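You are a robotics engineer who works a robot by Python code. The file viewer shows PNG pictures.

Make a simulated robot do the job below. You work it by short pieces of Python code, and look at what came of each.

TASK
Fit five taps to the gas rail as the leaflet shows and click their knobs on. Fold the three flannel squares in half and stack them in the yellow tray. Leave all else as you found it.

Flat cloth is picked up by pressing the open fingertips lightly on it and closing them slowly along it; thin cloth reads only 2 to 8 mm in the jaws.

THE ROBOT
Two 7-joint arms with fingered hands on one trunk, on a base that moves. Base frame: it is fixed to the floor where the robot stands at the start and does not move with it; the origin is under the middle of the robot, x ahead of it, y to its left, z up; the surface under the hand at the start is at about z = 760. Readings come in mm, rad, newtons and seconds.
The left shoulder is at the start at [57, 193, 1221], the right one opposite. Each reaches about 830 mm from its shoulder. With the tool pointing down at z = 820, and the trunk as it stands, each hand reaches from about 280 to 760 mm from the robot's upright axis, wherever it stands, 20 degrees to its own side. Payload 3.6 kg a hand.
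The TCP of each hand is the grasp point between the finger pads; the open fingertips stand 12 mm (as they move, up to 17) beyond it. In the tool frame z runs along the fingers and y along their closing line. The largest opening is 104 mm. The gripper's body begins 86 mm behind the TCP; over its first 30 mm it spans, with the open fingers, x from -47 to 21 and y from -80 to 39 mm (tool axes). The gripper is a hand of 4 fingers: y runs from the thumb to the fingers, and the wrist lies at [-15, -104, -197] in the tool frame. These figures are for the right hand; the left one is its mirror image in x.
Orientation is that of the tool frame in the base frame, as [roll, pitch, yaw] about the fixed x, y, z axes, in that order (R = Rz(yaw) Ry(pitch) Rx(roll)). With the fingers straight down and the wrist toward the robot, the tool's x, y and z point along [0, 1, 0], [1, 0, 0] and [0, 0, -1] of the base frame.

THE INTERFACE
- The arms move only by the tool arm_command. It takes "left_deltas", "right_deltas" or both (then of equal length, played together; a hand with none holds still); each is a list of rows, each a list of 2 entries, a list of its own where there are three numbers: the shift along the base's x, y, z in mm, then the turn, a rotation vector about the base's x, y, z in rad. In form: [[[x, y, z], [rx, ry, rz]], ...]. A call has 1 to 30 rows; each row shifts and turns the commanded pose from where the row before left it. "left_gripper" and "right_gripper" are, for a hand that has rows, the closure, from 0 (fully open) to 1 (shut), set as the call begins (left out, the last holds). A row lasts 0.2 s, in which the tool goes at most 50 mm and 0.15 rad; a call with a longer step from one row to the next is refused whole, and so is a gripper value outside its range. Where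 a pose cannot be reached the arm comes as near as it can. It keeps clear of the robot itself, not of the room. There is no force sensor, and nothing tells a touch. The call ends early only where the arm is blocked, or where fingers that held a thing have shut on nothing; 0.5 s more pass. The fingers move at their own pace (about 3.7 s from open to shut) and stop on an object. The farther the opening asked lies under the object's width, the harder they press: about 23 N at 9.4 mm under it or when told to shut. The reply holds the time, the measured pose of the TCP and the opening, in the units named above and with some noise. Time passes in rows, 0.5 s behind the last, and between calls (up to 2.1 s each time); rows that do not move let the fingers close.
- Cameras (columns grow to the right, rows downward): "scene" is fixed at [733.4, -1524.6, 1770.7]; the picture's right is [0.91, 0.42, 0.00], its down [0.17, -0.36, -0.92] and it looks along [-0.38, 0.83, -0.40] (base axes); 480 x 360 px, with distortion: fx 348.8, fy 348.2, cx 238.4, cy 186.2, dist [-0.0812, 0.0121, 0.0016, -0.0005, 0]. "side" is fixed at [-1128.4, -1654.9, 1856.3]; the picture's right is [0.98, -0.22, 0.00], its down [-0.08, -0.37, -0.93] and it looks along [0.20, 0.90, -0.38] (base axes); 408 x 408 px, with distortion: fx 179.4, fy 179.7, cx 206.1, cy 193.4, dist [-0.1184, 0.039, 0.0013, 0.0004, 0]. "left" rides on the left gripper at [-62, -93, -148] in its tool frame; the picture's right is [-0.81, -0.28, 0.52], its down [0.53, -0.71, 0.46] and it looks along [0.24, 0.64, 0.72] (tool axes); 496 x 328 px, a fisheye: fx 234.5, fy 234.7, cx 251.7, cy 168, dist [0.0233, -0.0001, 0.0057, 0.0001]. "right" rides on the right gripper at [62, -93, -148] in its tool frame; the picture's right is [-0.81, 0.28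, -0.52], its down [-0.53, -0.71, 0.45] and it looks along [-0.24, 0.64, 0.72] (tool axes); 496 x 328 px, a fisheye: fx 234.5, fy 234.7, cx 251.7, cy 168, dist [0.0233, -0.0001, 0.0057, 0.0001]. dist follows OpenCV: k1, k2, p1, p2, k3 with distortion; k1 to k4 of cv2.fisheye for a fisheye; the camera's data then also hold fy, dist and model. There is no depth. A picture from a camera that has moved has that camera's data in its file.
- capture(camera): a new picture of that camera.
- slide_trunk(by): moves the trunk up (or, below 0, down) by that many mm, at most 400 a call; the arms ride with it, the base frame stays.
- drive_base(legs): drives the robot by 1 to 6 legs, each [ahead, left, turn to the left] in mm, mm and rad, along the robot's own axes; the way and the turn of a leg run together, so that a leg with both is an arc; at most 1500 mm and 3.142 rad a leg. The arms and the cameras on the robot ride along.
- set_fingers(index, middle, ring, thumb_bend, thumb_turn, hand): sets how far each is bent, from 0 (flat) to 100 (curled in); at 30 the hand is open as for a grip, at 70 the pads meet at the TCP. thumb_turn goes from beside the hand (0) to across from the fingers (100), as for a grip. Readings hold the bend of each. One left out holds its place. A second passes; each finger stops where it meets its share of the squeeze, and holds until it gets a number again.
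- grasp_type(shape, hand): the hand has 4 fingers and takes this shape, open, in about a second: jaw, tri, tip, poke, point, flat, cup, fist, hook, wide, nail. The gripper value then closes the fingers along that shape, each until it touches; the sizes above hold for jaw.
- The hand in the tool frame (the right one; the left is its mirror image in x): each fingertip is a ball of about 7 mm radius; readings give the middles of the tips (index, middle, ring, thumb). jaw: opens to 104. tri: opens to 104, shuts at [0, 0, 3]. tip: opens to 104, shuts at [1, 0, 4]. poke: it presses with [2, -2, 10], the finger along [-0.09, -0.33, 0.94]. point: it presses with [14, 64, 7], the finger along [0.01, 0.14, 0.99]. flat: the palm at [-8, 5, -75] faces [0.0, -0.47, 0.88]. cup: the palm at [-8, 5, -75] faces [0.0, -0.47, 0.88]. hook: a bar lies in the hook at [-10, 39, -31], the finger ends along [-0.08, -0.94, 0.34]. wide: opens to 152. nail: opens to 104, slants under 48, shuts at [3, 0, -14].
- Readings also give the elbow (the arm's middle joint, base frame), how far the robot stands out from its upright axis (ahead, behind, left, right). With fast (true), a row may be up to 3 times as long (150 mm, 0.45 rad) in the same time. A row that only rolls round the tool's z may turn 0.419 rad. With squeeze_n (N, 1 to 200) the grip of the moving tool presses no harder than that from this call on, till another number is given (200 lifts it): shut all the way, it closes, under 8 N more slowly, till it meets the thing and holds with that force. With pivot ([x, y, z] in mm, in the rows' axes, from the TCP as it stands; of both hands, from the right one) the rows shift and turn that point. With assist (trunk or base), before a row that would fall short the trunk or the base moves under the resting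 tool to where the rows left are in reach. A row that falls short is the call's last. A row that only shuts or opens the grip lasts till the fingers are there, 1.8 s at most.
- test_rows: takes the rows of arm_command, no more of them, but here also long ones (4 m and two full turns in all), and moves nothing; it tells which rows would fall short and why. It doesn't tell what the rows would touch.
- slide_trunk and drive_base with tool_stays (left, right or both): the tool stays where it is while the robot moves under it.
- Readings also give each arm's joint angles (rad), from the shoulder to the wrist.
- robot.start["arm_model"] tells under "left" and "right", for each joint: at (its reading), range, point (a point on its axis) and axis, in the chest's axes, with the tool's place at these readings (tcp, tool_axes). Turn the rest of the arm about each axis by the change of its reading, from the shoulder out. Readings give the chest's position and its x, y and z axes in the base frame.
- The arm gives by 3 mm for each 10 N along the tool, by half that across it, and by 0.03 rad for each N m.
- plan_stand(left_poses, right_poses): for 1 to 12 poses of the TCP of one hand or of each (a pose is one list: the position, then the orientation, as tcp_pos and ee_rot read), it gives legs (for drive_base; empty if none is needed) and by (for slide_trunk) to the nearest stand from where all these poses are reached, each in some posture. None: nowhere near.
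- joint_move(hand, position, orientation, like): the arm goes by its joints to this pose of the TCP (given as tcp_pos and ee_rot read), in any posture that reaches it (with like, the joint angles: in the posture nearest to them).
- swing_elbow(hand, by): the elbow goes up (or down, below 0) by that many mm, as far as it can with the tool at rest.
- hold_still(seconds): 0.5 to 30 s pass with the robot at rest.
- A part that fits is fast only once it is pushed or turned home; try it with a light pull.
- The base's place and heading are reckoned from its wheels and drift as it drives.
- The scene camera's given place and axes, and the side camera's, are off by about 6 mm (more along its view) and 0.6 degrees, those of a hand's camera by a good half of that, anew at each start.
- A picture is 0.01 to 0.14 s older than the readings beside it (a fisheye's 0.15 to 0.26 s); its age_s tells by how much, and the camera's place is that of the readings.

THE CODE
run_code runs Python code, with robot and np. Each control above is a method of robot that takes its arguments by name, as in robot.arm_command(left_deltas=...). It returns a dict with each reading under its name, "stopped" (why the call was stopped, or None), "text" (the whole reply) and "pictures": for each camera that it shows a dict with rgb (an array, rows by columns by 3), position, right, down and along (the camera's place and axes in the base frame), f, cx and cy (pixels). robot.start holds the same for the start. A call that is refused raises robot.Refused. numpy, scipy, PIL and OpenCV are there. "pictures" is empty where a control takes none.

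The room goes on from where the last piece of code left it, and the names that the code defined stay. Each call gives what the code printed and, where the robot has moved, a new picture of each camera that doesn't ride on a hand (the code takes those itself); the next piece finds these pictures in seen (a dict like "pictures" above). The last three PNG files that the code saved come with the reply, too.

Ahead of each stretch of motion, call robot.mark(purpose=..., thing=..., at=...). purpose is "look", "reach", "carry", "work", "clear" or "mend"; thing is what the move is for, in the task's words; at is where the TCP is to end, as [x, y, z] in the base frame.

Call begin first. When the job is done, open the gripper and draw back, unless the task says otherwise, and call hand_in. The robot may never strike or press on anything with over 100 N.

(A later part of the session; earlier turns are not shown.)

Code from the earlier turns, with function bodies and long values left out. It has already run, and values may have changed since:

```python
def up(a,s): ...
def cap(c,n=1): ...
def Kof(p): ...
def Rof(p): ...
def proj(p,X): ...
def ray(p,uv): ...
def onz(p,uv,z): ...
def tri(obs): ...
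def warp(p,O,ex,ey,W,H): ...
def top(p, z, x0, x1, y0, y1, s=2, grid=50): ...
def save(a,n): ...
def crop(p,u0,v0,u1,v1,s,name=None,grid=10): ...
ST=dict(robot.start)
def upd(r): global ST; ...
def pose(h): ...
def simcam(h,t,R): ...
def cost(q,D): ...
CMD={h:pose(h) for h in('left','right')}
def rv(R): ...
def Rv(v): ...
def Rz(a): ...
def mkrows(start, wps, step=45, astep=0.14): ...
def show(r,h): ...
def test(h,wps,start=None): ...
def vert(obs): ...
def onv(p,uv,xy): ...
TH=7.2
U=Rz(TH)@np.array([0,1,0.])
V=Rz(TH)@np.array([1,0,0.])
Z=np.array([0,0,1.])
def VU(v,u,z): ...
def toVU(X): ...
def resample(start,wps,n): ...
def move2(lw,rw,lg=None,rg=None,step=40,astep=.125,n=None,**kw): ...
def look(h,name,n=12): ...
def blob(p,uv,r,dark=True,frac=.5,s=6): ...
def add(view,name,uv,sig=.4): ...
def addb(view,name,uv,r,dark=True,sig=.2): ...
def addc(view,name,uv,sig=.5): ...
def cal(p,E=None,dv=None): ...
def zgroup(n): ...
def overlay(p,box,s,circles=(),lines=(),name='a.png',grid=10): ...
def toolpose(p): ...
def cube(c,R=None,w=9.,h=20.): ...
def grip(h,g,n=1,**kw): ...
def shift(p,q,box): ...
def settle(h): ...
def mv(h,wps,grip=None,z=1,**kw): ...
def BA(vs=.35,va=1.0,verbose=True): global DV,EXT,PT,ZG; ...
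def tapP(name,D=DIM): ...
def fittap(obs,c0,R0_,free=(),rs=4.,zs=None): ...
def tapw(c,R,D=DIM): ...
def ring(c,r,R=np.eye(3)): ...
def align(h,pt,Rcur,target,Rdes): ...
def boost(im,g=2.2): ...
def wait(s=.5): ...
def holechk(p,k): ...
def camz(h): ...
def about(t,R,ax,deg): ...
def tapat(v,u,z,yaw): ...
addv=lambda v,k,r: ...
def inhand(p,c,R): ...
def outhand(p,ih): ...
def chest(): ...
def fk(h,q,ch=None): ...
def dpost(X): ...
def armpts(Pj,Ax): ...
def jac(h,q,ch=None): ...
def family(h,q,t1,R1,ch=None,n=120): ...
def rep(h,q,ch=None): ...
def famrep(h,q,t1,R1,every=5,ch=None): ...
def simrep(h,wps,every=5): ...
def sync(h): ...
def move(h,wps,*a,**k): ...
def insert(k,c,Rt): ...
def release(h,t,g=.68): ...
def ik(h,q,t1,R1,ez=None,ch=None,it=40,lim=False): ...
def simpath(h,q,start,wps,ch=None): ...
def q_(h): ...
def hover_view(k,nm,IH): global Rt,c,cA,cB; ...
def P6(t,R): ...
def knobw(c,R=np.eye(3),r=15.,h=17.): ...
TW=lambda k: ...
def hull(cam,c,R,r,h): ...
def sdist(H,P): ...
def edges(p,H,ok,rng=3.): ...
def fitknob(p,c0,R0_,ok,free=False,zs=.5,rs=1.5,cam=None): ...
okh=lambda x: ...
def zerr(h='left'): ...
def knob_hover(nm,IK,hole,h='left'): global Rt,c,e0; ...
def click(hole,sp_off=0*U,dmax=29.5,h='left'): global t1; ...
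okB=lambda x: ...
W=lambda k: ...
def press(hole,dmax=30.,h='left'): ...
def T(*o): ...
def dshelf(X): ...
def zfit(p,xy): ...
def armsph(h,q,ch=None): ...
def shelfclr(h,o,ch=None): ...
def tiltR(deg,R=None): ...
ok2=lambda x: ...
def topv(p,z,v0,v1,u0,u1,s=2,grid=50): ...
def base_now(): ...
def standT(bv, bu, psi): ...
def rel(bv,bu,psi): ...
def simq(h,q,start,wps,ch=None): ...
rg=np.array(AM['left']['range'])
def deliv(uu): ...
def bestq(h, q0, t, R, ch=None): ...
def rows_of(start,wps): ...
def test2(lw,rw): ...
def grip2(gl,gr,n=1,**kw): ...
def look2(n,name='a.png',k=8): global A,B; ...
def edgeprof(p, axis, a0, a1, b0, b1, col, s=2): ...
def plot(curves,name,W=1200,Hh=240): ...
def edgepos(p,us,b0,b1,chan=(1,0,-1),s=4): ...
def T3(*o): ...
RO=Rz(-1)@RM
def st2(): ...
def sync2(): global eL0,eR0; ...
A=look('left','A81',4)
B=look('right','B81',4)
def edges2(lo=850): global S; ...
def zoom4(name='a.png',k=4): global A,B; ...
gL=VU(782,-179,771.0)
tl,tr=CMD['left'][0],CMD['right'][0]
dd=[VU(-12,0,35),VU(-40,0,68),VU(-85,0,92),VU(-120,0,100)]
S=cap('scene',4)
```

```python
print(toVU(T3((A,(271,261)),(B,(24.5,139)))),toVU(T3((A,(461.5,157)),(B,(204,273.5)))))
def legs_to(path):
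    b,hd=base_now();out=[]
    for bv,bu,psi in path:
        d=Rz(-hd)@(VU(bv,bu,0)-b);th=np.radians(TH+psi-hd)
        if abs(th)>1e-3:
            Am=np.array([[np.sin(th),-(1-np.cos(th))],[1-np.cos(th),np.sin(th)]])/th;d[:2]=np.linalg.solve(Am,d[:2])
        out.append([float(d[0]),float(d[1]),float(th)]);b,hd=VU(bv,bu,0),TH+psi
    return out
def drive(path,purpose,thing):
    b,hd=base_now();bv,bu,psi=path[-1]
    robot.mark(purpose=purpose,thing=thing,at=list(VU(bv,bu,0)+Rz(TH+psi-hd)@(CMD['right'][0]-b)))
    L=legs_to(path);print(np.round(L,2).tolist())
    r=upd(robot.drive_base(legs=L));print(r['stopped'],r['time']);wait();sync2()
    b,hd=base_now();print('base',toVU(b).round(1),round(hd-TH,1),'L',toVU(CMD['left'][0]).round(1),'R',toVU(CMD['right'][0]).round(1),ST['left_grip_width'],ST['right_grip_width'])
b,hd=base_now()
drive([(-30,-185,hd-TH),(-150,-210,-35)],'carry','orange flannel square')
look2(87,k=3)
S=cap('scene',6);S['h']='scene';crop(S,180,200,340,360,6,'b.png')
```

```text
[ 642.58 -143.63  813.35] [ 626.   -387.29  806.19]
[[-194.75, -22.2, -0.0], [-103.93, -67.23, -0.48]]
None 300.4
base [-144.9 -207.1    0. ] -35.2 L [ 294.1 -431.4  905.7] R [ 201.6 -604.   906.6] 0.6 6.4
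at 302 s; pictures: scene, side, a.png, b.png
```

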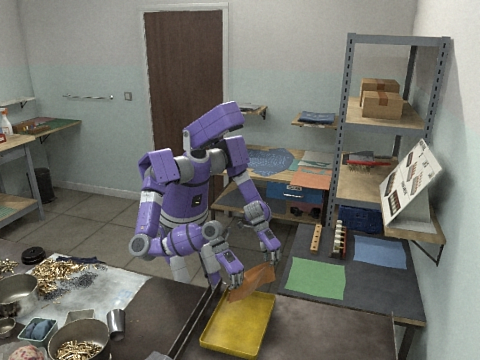

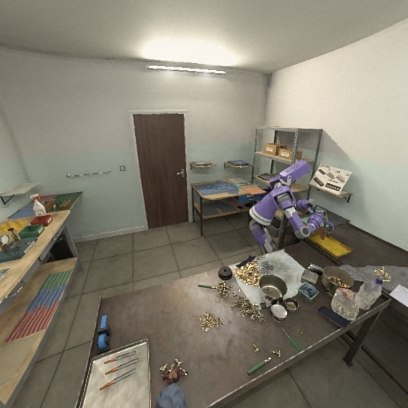

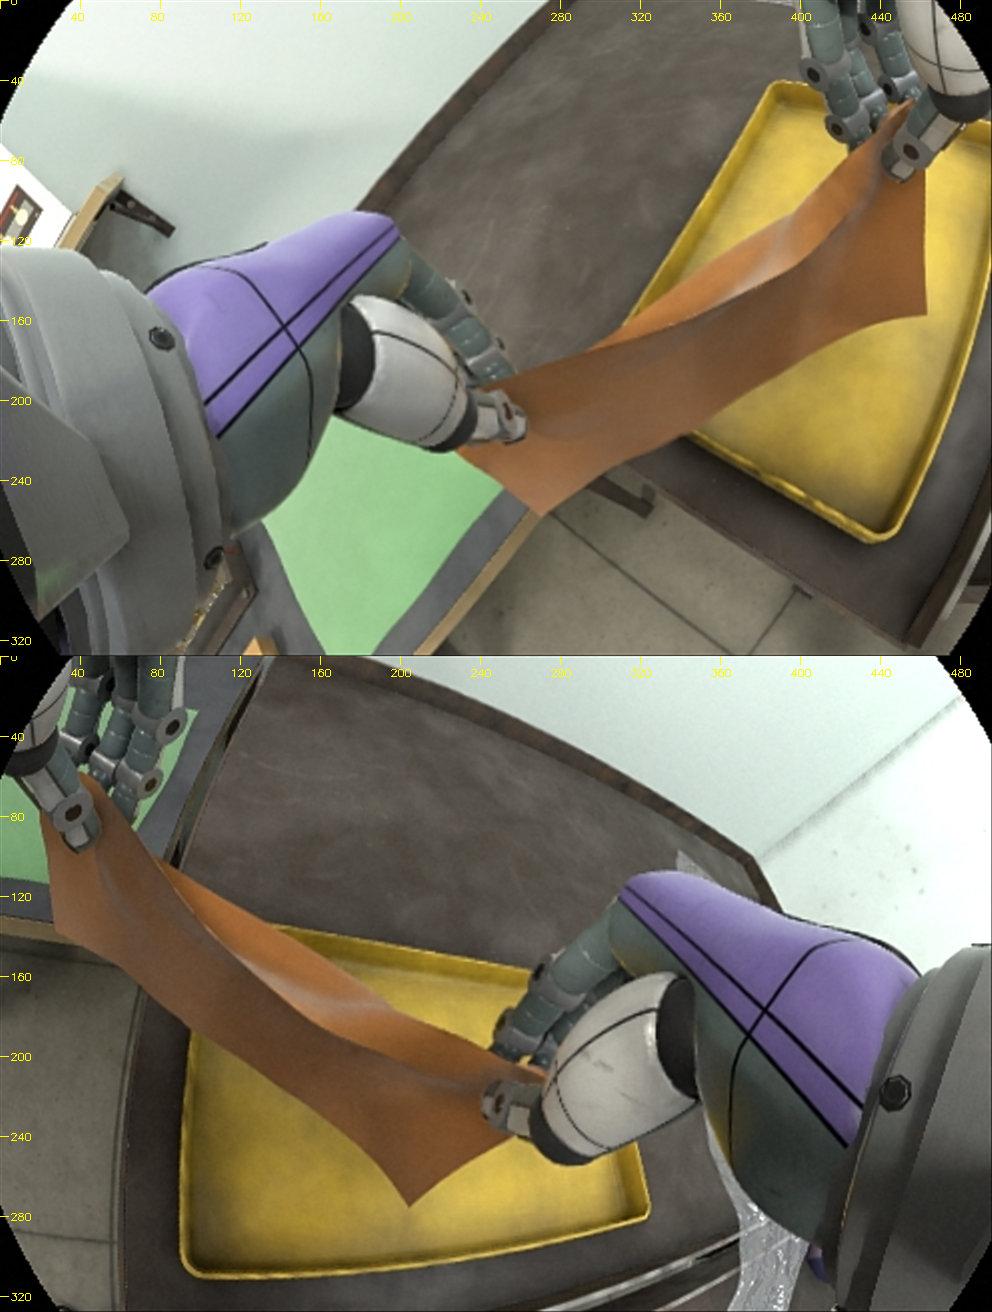

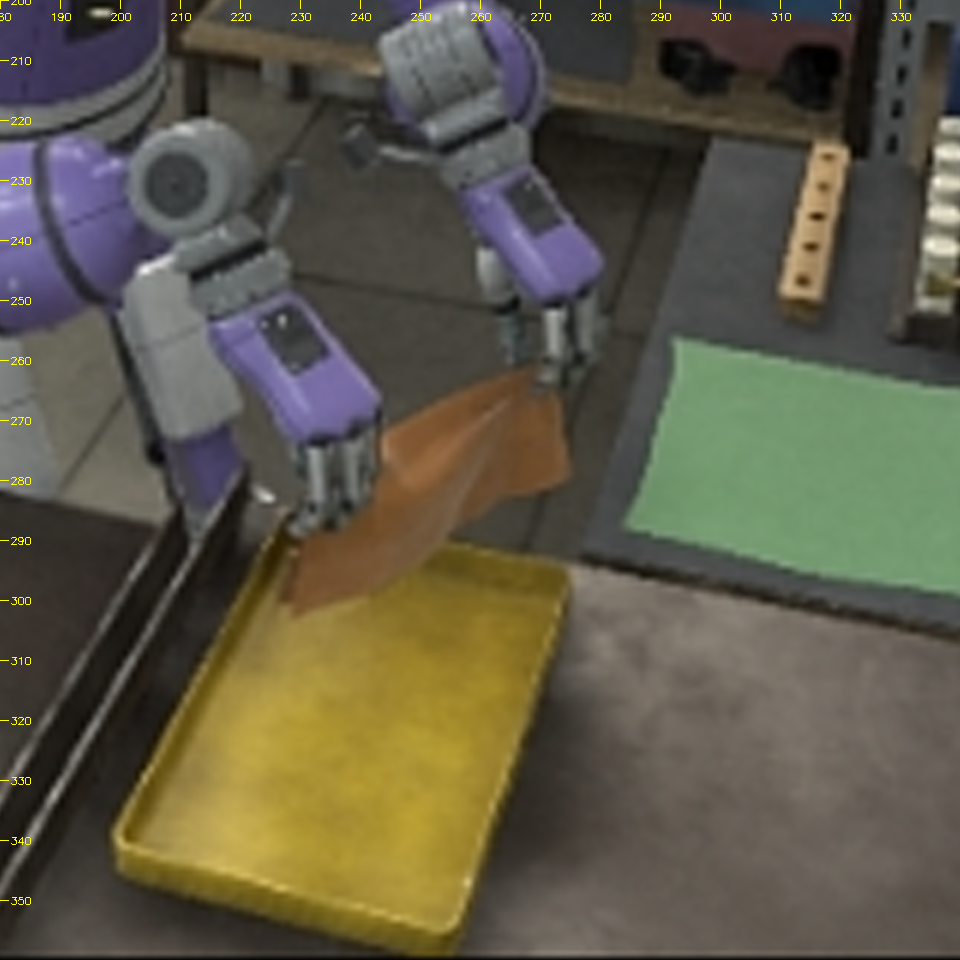

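```python
for z in(790,):
    save(np.hstack([topv(p,z,40,400,-860,-420,1.5) for p in (A,B)]),'a.png')
save(np.hstack([crop(A,410,230,470,290,9,None,10),crop(B,75,270,135,330,9,None,10)]),'b.png')
save(np.hstack([crop(A,360,25,420,85,9,None,10),crop(B,285,240,345,300,9,None,10)]),'c.png')
```

```text
at 302 s; pictures: a.png, b.png, c.png
```

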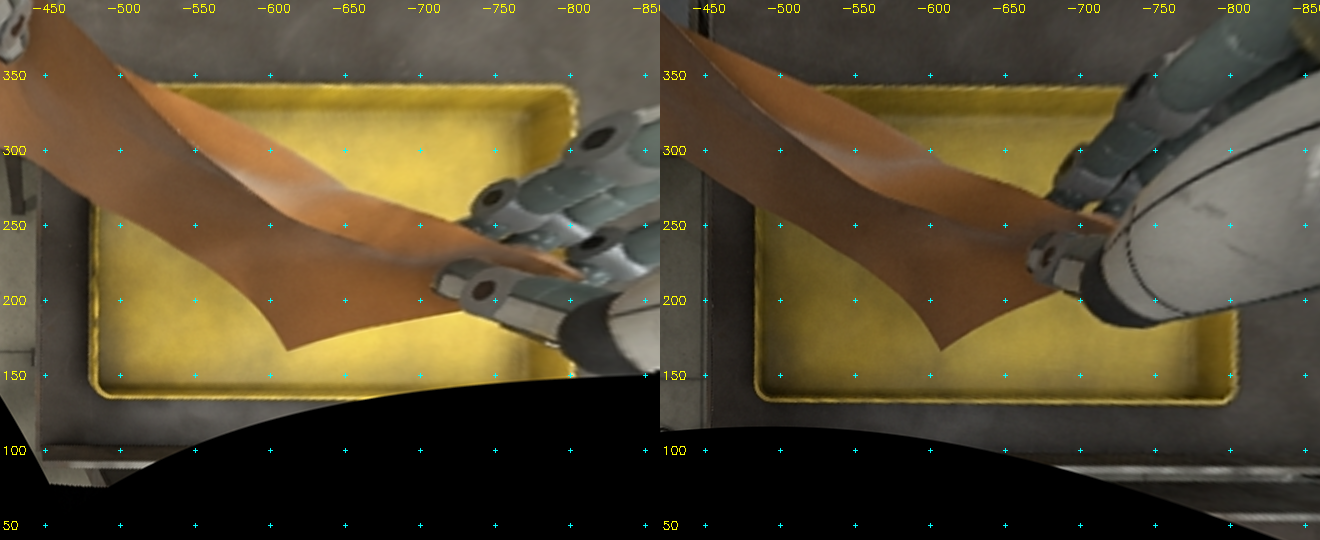

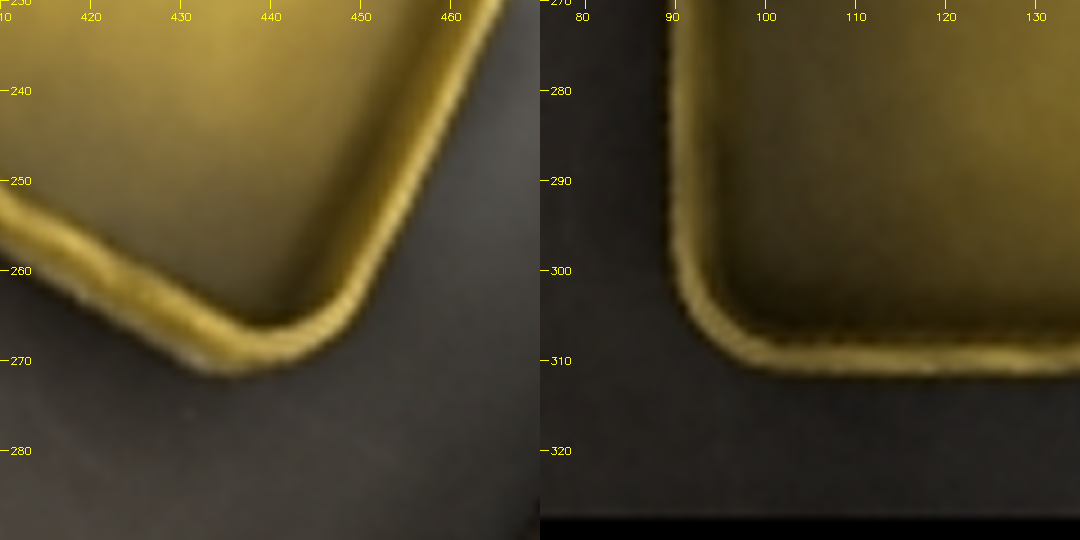

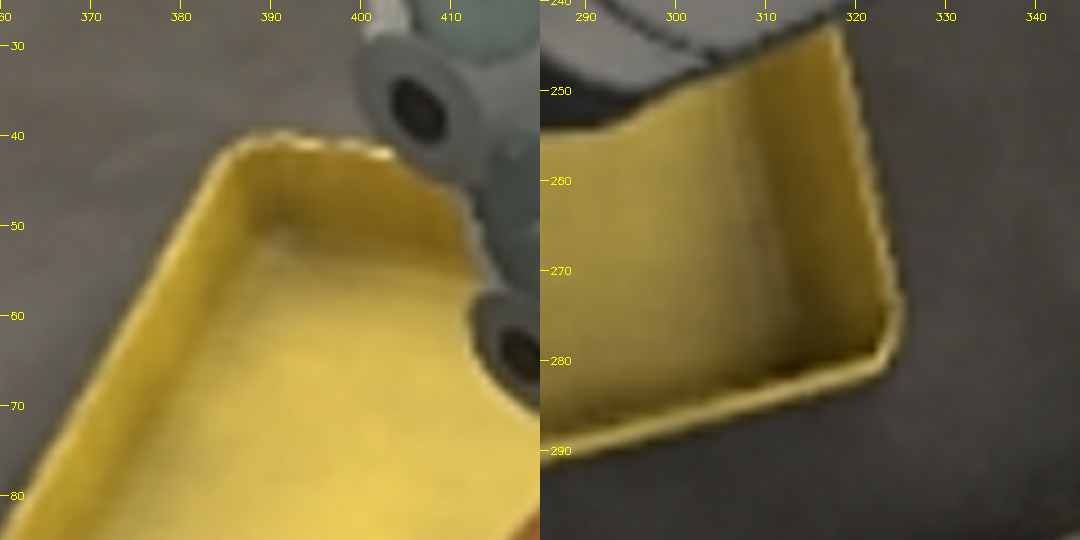

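```python
def pairinit():
    global PO
    tl,tr=CMD['left'][0],CMD['right'][0];m=(tl+tr)/2;d=toVU(tl-tr);yaw=np.degrees(np.arctan2(-d[0],d[1]));Rw=Rz(yaw)
    PO={h:(Rw.T@(CMD[h][0]-m),Rw.T@CMD[h][1]) for h in CMD};return np.r_[toVU(m),yaw,0]
def pair(v,u,z,yaw=0,tilt=0):
    Rw=Rz(yaw)@Rv(-np.radians(tilt)*U);m=VU(v,u,z)
    return [(m+Rw@PO[h][0],Rw@PO[h][1]) for h in('left','right')]
def pairw(ps):
    w=[pair(*p) for p in ps];return [x[0] for x in w],[x[1] for x in w]
p0=pairinit();print(p0)
p1=np.array([335,-637,880,0,22.])
ps=[p0+(p1-p0)*s+np.array([0,0,12*np.sin(np.pi*s),0,0]) for s in np.linspace(0,1,6)[1:]]
lay=[(300,-637,845,0,22),(255,-637,812,0,22),(220,-637,786,0,22)]
lw,rw=pairw(ps+lay);print(test2(lw,rw)[:200])
for h,w in(('left',lw),('right',rw)):
    o,e=simq(h,q_(h),CMD[h],w);print(h,e.max().round(1),o[-1].round(2),np.minimum(o-rg[:,0],rg[:,1]-o).min(0).round(2))
lw,rw=pairw(ps)
robot.mark(purpose='carry',thing='orange flannel square',at=list(rw[-1][0]))
r=move2(lw,rw,n=12);wait(.8);st2()
look2(88,k=3)
S=cap('scene',6);S['h']='scene';crop(S,180,240,320,360,7,'b.png')
```

```text
[ 247.85 -517.66  906.18  -28.17    0.  ]
every row is in reach
left fingertips at the last pose, as now bent (base frame): [[302.0, -511.0, 788.0], [296.0, -493.0, 786.0], [289.0, -479.0, 787.0], [284.0, -508.0, 782.0]]
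right fingertips at t
left 0.0 [ 0.83 -0.21 -1.08  1.19 -0.76 -1.67  1.61] [1.94 0.19 1.49 0.5  2.11 0.25 1.39]
right 0.0 [ 0.87  0.67 -0.62  1.23  1.56 -0.49 -0.87] [1.74 0.9  1.83 0.56 1.31 0.6  2.13]
left t=305.0 stopped: None tcp [ 399.1 -492.5  879.9] err [-1.    0.34  0.33] rot err [-0.14 -0.03  0.04] grip 0.0
right t=305.0 stopped: None tcp [ 425.3 -687.3  881. ] err [ 1.01 -0.16  0.57] rot err [-0.05 -0.15 -0.15] grip 6.4
left z 879.24 err [-0.56  0.38 -0.33] tilt 22.33 0.0 [[-5.9, 15.4, 4.4], [12.2, 11.8, 5.8], [27.3, 6.1, 1.1], [-1.1, -1.7, 3.4]]
right z 881.11 err [0.75 0.45 0.68] tilt 22.56 6.4 [[7.7, 8.8, 4.9], [-9.7, 8.7, 2.7], [-26.7, 5.4, -0.3], [0.4, -4.2, 1.2]]
at 306 s; pictures: scene, side, a.png, b.png
```

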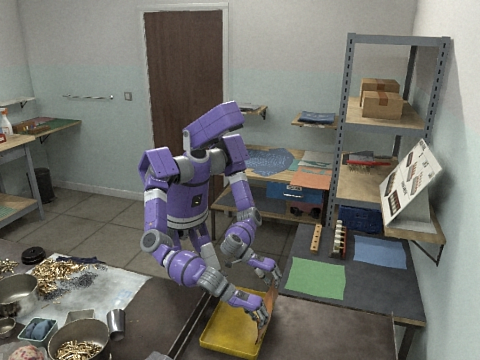

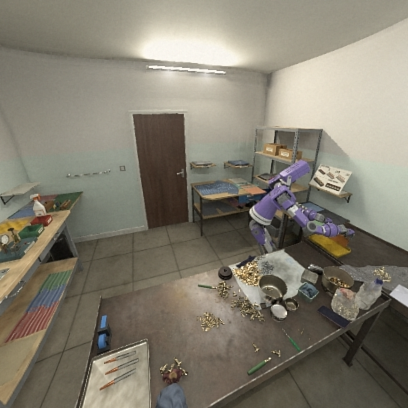

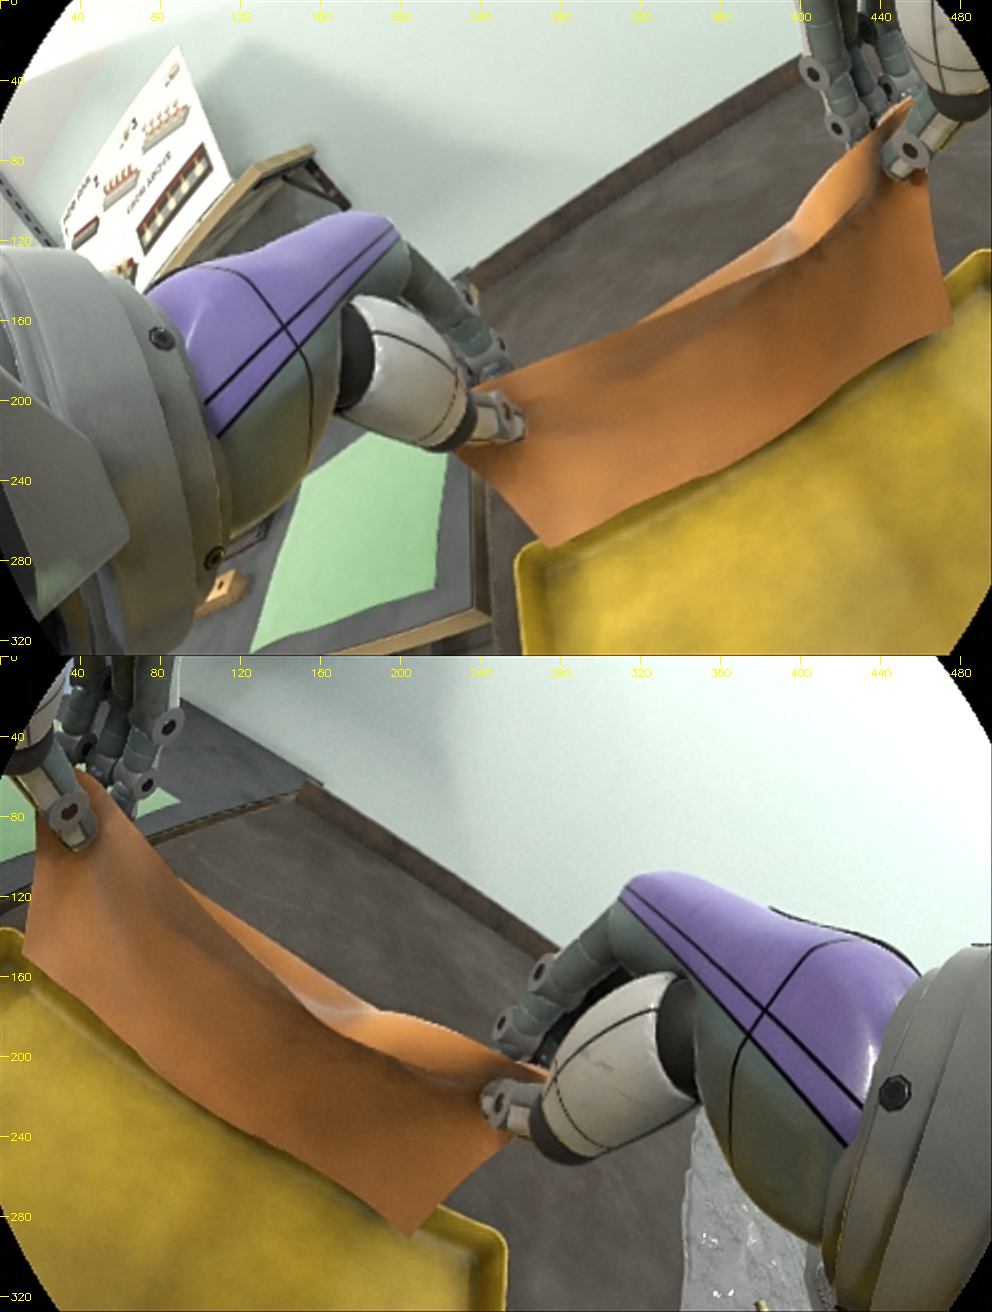

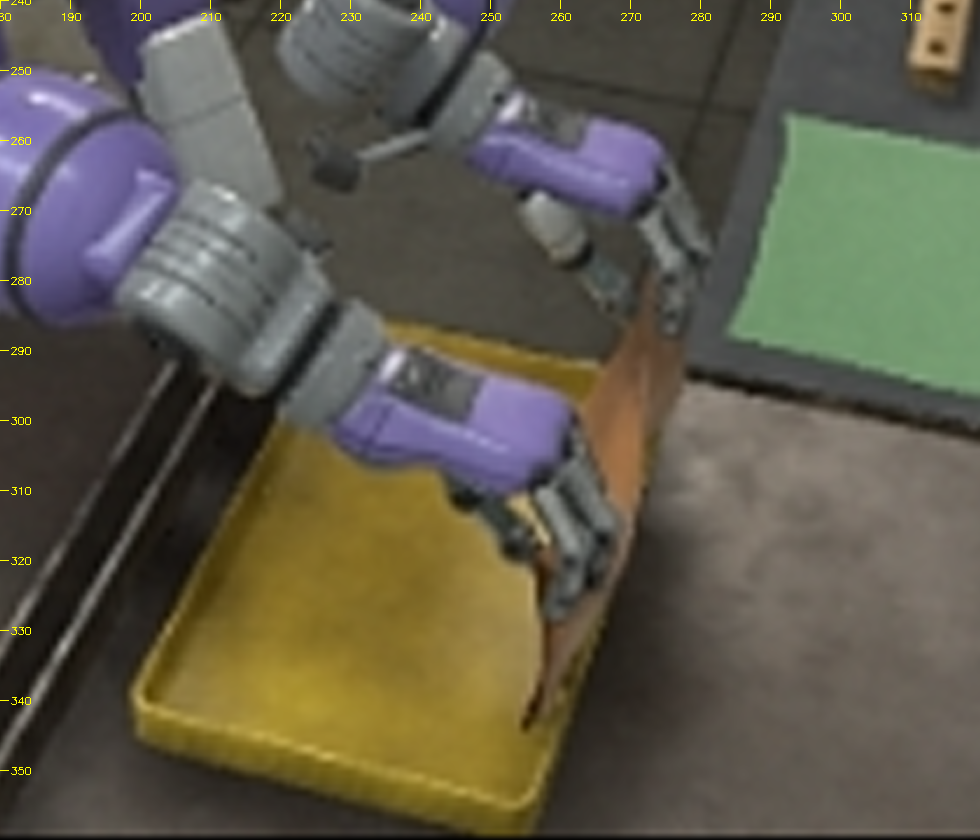

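```python
print(toVU(T3((A,(275,273.5)),(B,(12,149)))),toVU(T3((A,(476,162.5)),(B,(205,291)))))
for ua,ub in(((360,237),(90,215)),):
    pass
print(toVU(CMD['left'][0]),toVU(CMD['right'][0]))
```

```text
[ 337.32 -505.17  786.1 ] [ 327.85 -755.27  771.13]
[ 335.17 -539.1   879.57] [ 334.83 -734.9   880.43]
at 306 s; pictures: none, as the robot has not moved
```

```python
lay=[(322,-637,864,0,22),(297,-637,854,0,22),(267,-637,838,0,22),(244,-637,818,0,22),(229,-637,800,0,22),(219,-637,787,0,22)]
lw,rw=pairw(lay)
robot.mark(purpose='carry',thing='orange flannel square',at=list(rw[-1][0]))
r=move2(lw,rw,n=13);wait();st2()
look2(89,k=3)
S=cap('scene',6);S['h']='scene';crop(S,170,250,300,360,8,'b.png')
save(np.hstack([topv(p,766,110,370,-830,-460,1.7) for p in (A,B)]),'c.png')
```

```text
left t=309.0 stopped: None tcp [ 284.1 -506.7  787.2] err [-0.91  0.68  0.63] rot err [-0.14 -0.02 -0.08] grip 0.0
right t=309.0 stopped: None tcp [ 309.7 -701.6  786.9] err [ 0.49  0.08 -0.53] rot err [-0.22 -0.17 -0.21] grip 6.4
left z 786.88 err [-0.67  0.36  0.3 ] tilt 22.34 0.0 [[-5.9, 15.4, 4.4], [12.2, 11.8, 5.8], [27.3, 6.1, 1.1], [-1.1, -1.7, 3.4]]
right z 787.60 err [0.67 0.64 0.17] tilt 22.55 6.4 [[7.7, 8.8, 4.9], [-9.7, 8.7, 2.7], [-26.7, 5.4, -0.3], [0.4, -4.2, 1.2]]
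at 310 s; pictures: scene, side, a.png, b.png, c.png
```

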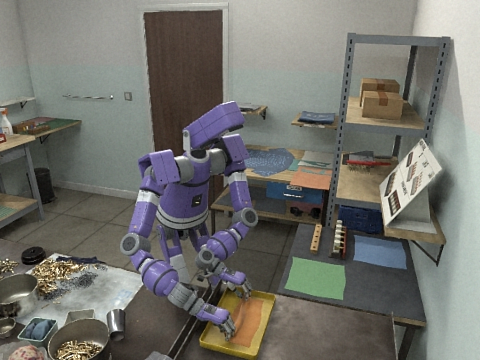

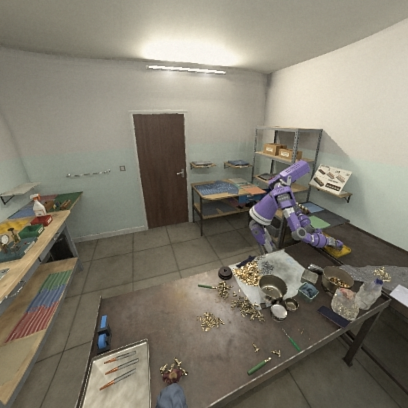

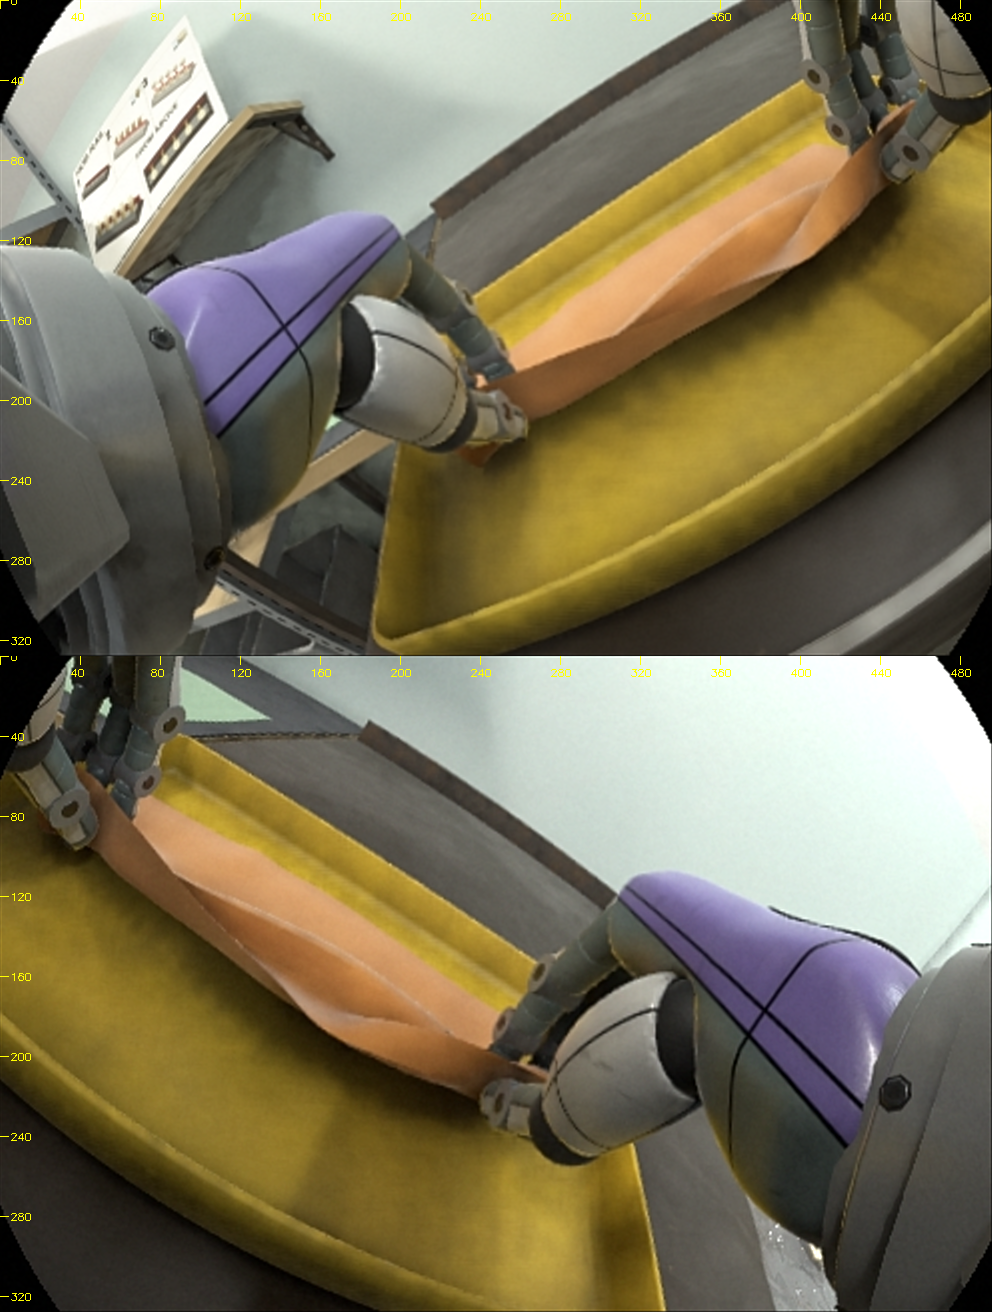

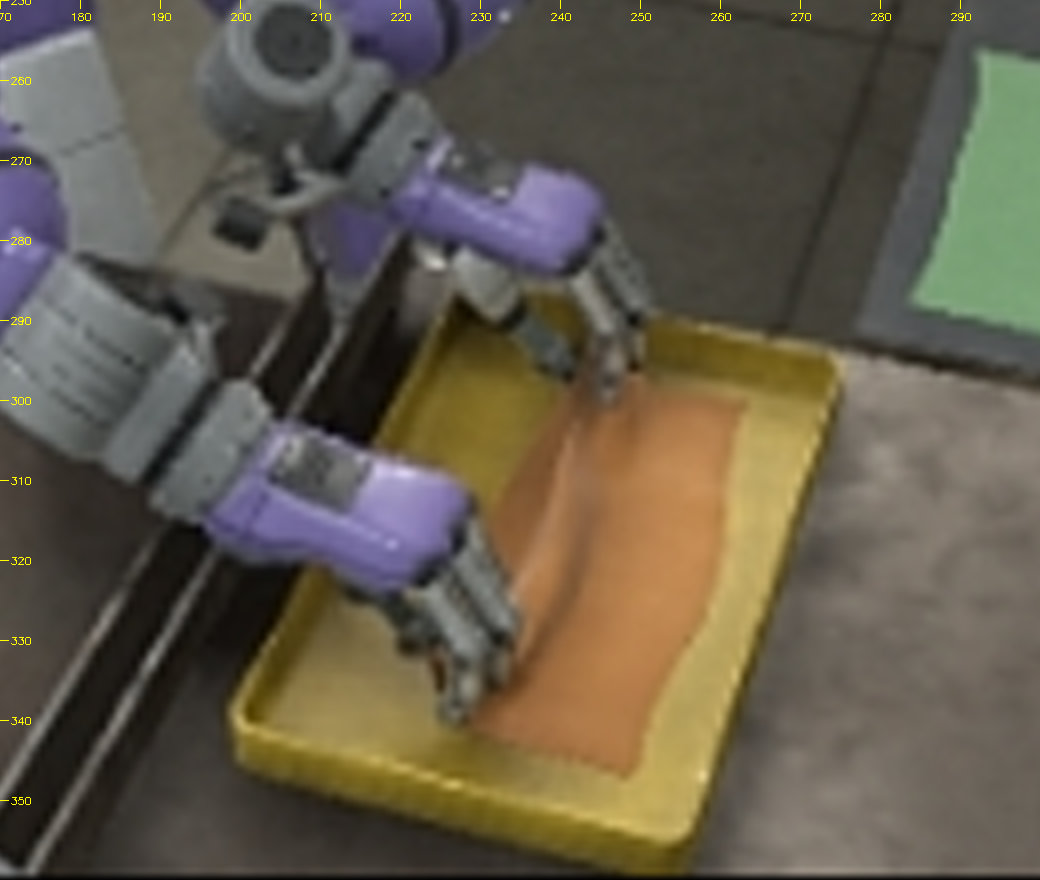

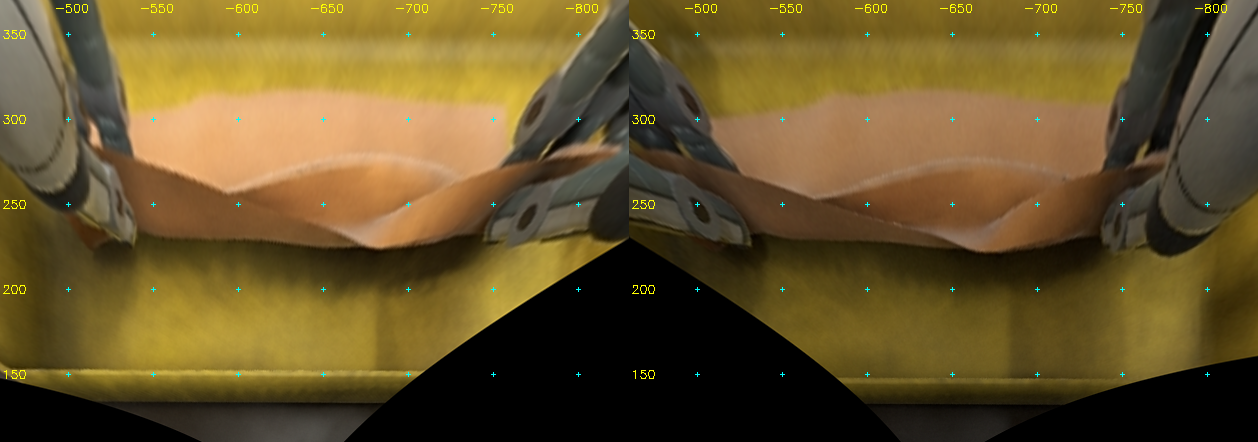

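```python
robot.mark(purpose='clear',thing='orange flannel square',at=list(pair(185,-637,850,0,15)[1][0]))
grip2(.66,.66);st2()
look2(90,k=2)
S=cap('scene',6);S['h']='scene';crop(S,170,250,300,360,8,'b.png')
```

```text
left t=310.9 stopped: None tcp [ 284.1 -506.8  787.3] err [-0.91  0.58  0.73] rot err [-0.14 -0.02 -0.08] grip 36.3
right t=310.9 stopped: None tcp [ 309.7 -701.5  787.4] err [ 0.49  0.18 -0.03] rot err [-0.12 -0.04 -0.15] grip 35.3
[[-6.4, 24.9, 4.0], [11.4, 25.0, 3.5], [27.5, 25.2, 0.9], [0.3, -26.0, 3.5]] [[6.1, 23.3, 4.1], [-11.1, 23.5, 3.8], [-28.6, 25.4, 0.7], [1.0, -26.3, 3.8]]
left z 786.89 err [-0.57  0.36  0.32] tilt 22.34 36.3 [[-6.4, 24.9, 4.0], [11.4, 25.0, 3.5], [27.5, 25.2, 0.9], [0.3, -26.0, 3.5]]
right z 787.60 err [0.66 0.63 0.17] tilt 22.55 35.3 [[6.1, 23.3, 4.1], [-11.1, 23.5, 3.8], [-28.6, 25.4, 0.7], [1.0, -26.3, 3.8]]
at 311 s; pictures: scene, side, a.png, b.png
```

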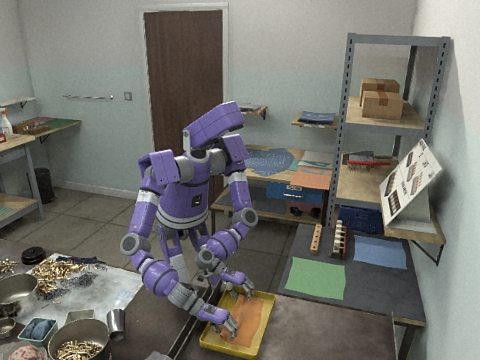

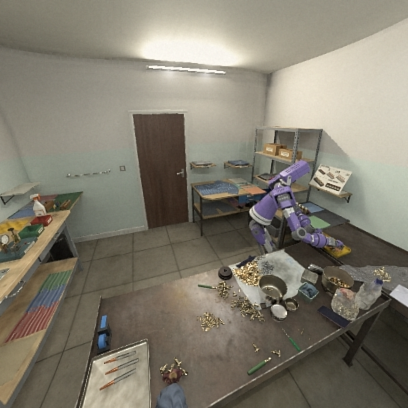

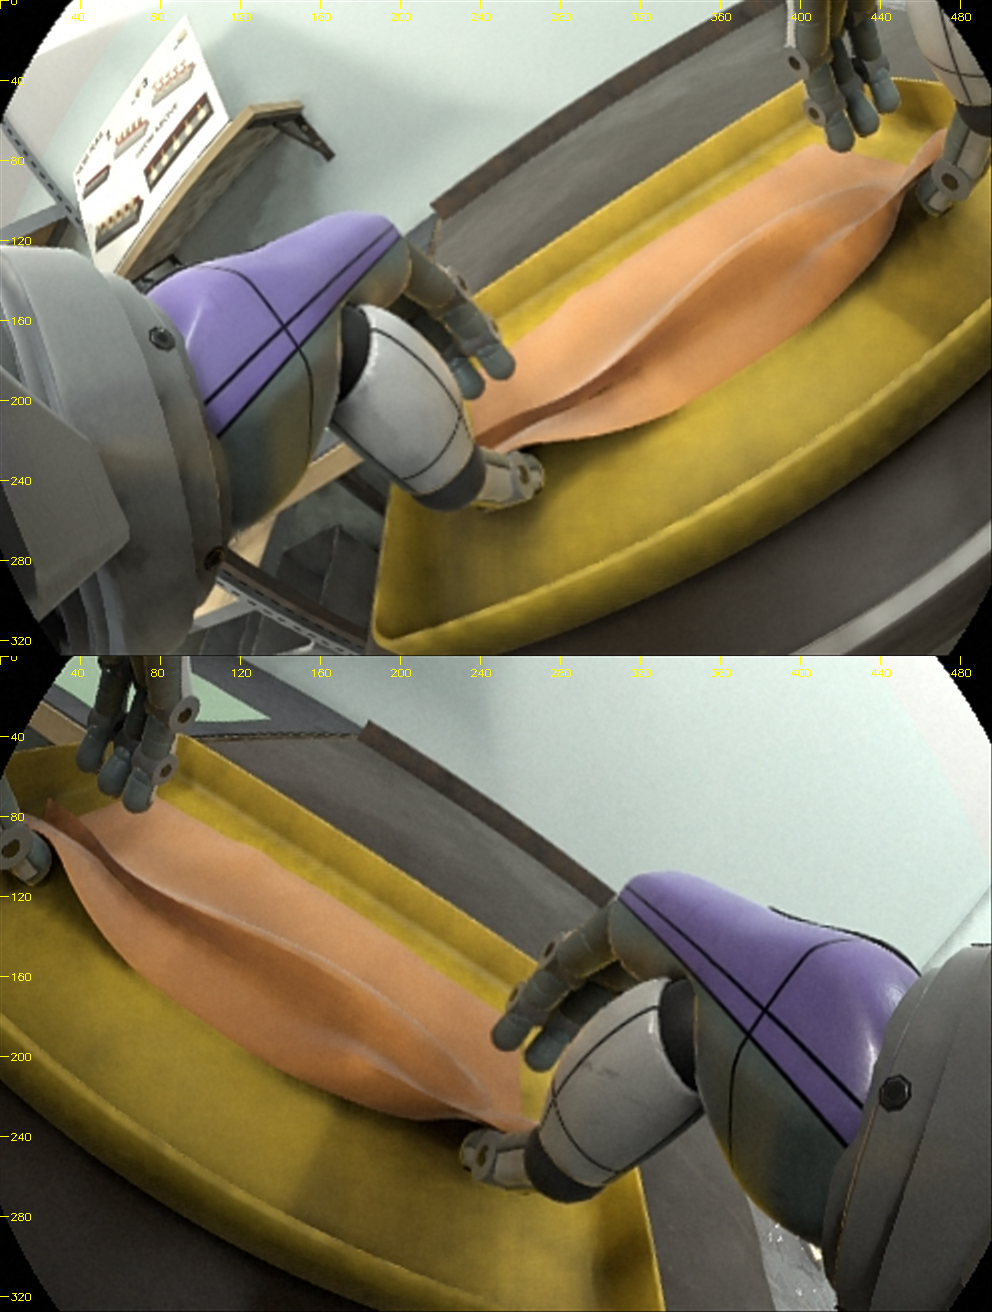

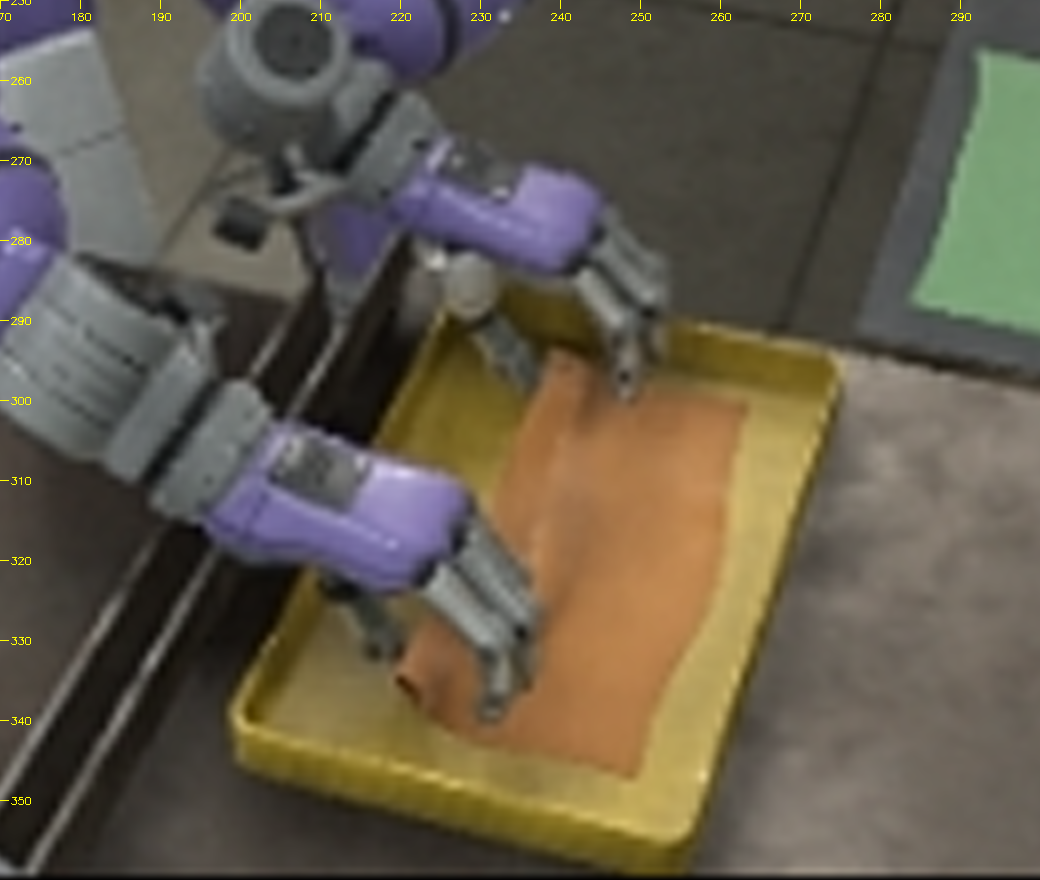

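```python
lw,rw=pairw([(205,-637,789,0,18),(193,-637,795,0,12),(190,-637,820,0,7),(215,-625,875,0,0)])
r=move2(lw,rw,n=10);wait();st2()
look2(91,k=3)
S=cap('scene',6);S['h']='scene';crop(S,170,250,300,360,8,'b.png')
save(np.hstack([topv(p,768,110,370,-830,-460,1.7) for p in (A,B)]),'c.png')
```

```text
left t=313.4 stopped: None tcp [ 278.8 -495.5  875.4] err [-0.57  0.49  0.86] rot err [-0.13 -0.02  0.03] grip 36.4
right t=313.4 stopped: None tcp [ 304.2 -689.7  875.4] err [ 0.29  0.56 -0.06] rot err [-0.09 -0.04  0.11] grip 35.4
left z 874.53 err [-0.28  0.07 -0.01] tilt 0.40 36.4 [[-6.4, 24.9, 4.0], [11.4, 25.0, 3.5], [27.5, 25.2, 0.9], [0.3, -26.0, 3.5]]
right z 875.35 err [ 0.49  0.82 -0.11] tilt 0.51 35.4 [[6.1, 23.3, 4.1], [-11.6, 25.5, 3.9], [-28.6, 25.4, 0.7], [1.0, -26.3, 3.8]]
at 314 s; pictures: scene, side, a.png, b.png, c.png
```

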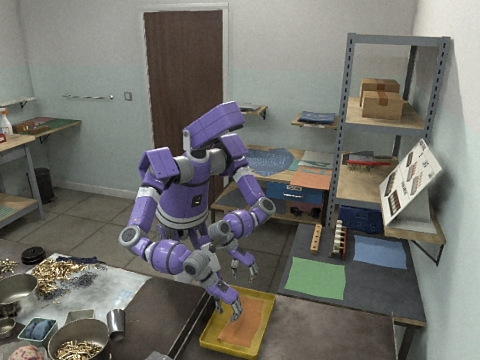

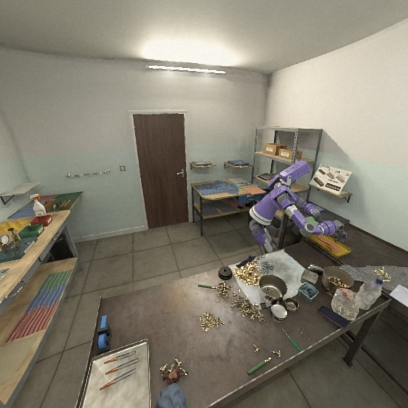

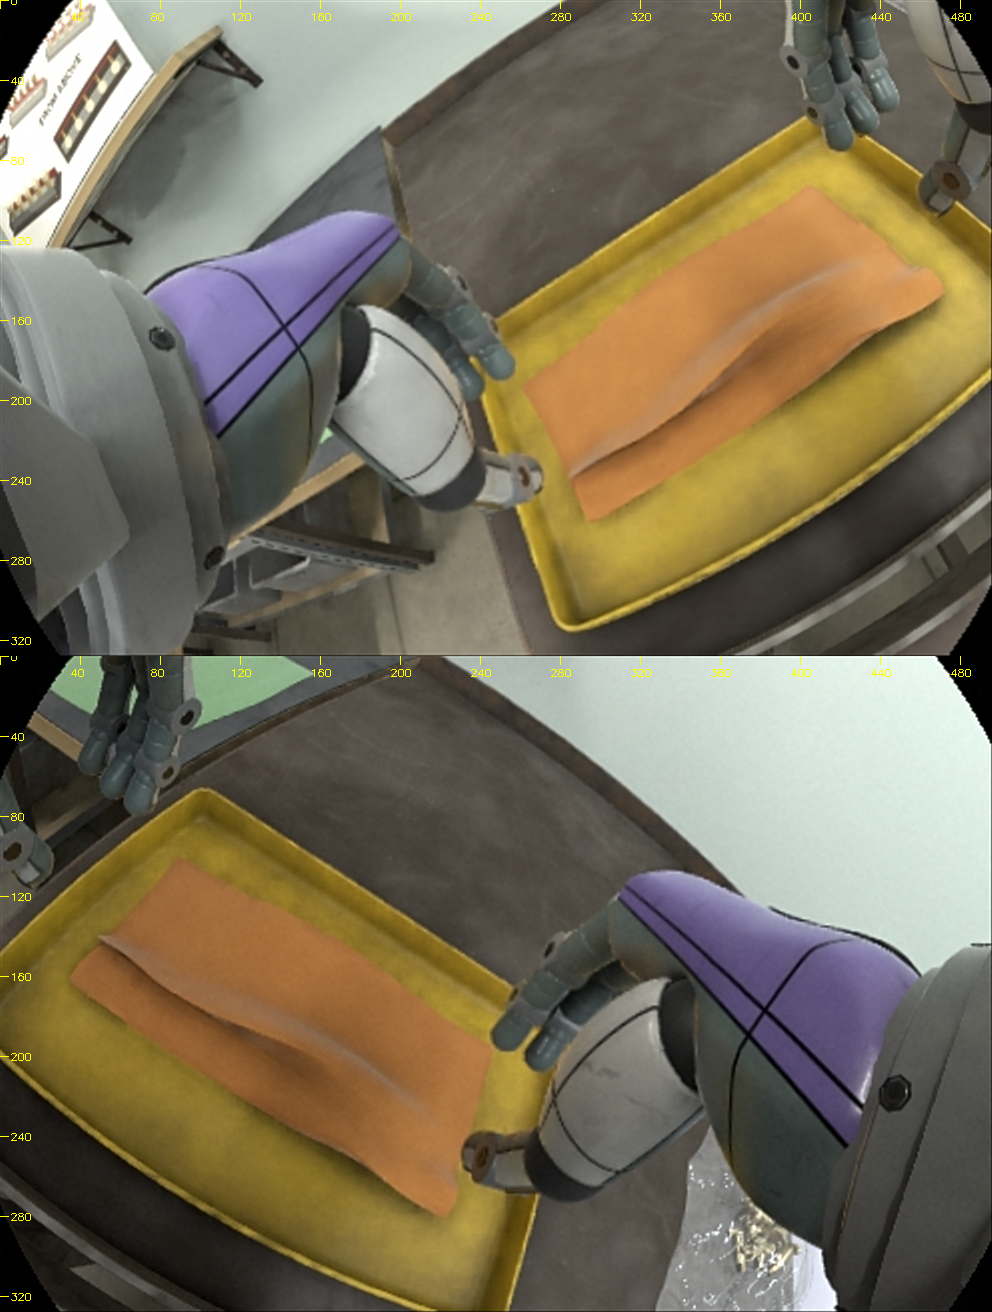

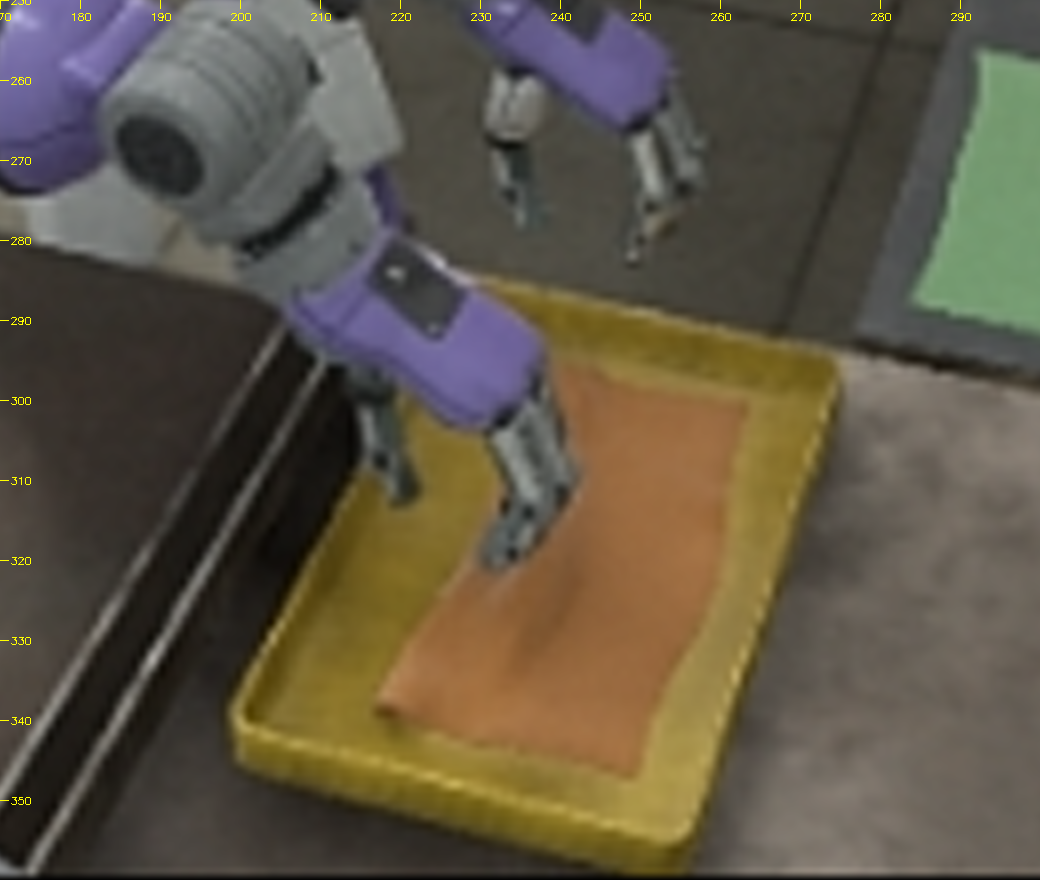

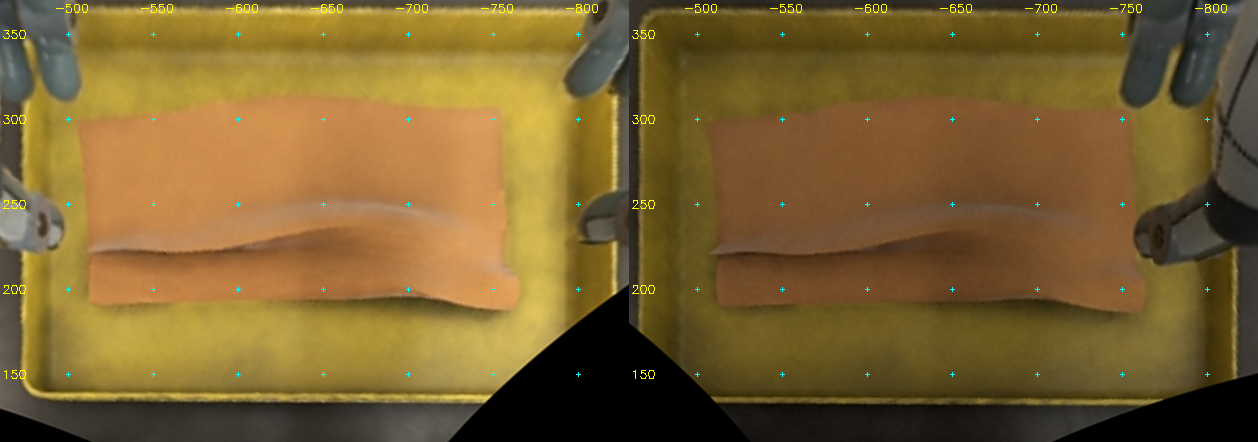

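```python
A=look('left','A91',10);B=look('right','B91',10)
save(np.vstack([np.hstack([boost(crop(A,250,180,340,270,7,None,10),1.1),boost(crop(A,385,80,475,170,7,None,10),1.1)]),np.hstack([boost(crop(B,25,90,115,180,7,None,10),1.4),boost(crop(B,170,190,260,280,7,None,10),1.4)])]),'a.png')
for a,b in(((283.5,238),(49.5,141)),((262,193),(88,101)),((295,260),(35.5,162.5)),((404,92.5),(246,197)),((471,145),(222,280))): print(toVU(T3((A,a),(B,b))).round(1))
```

```text
[ 218.3 -514.6  777.6]
[ 291.2 -509.7  775.9]
[ 191.8 -513.9  766.6]
[ 311.6 -757.6  759. ]
[ 188.  -759.1  770.5]
at 314 s; pictures: a.png
```

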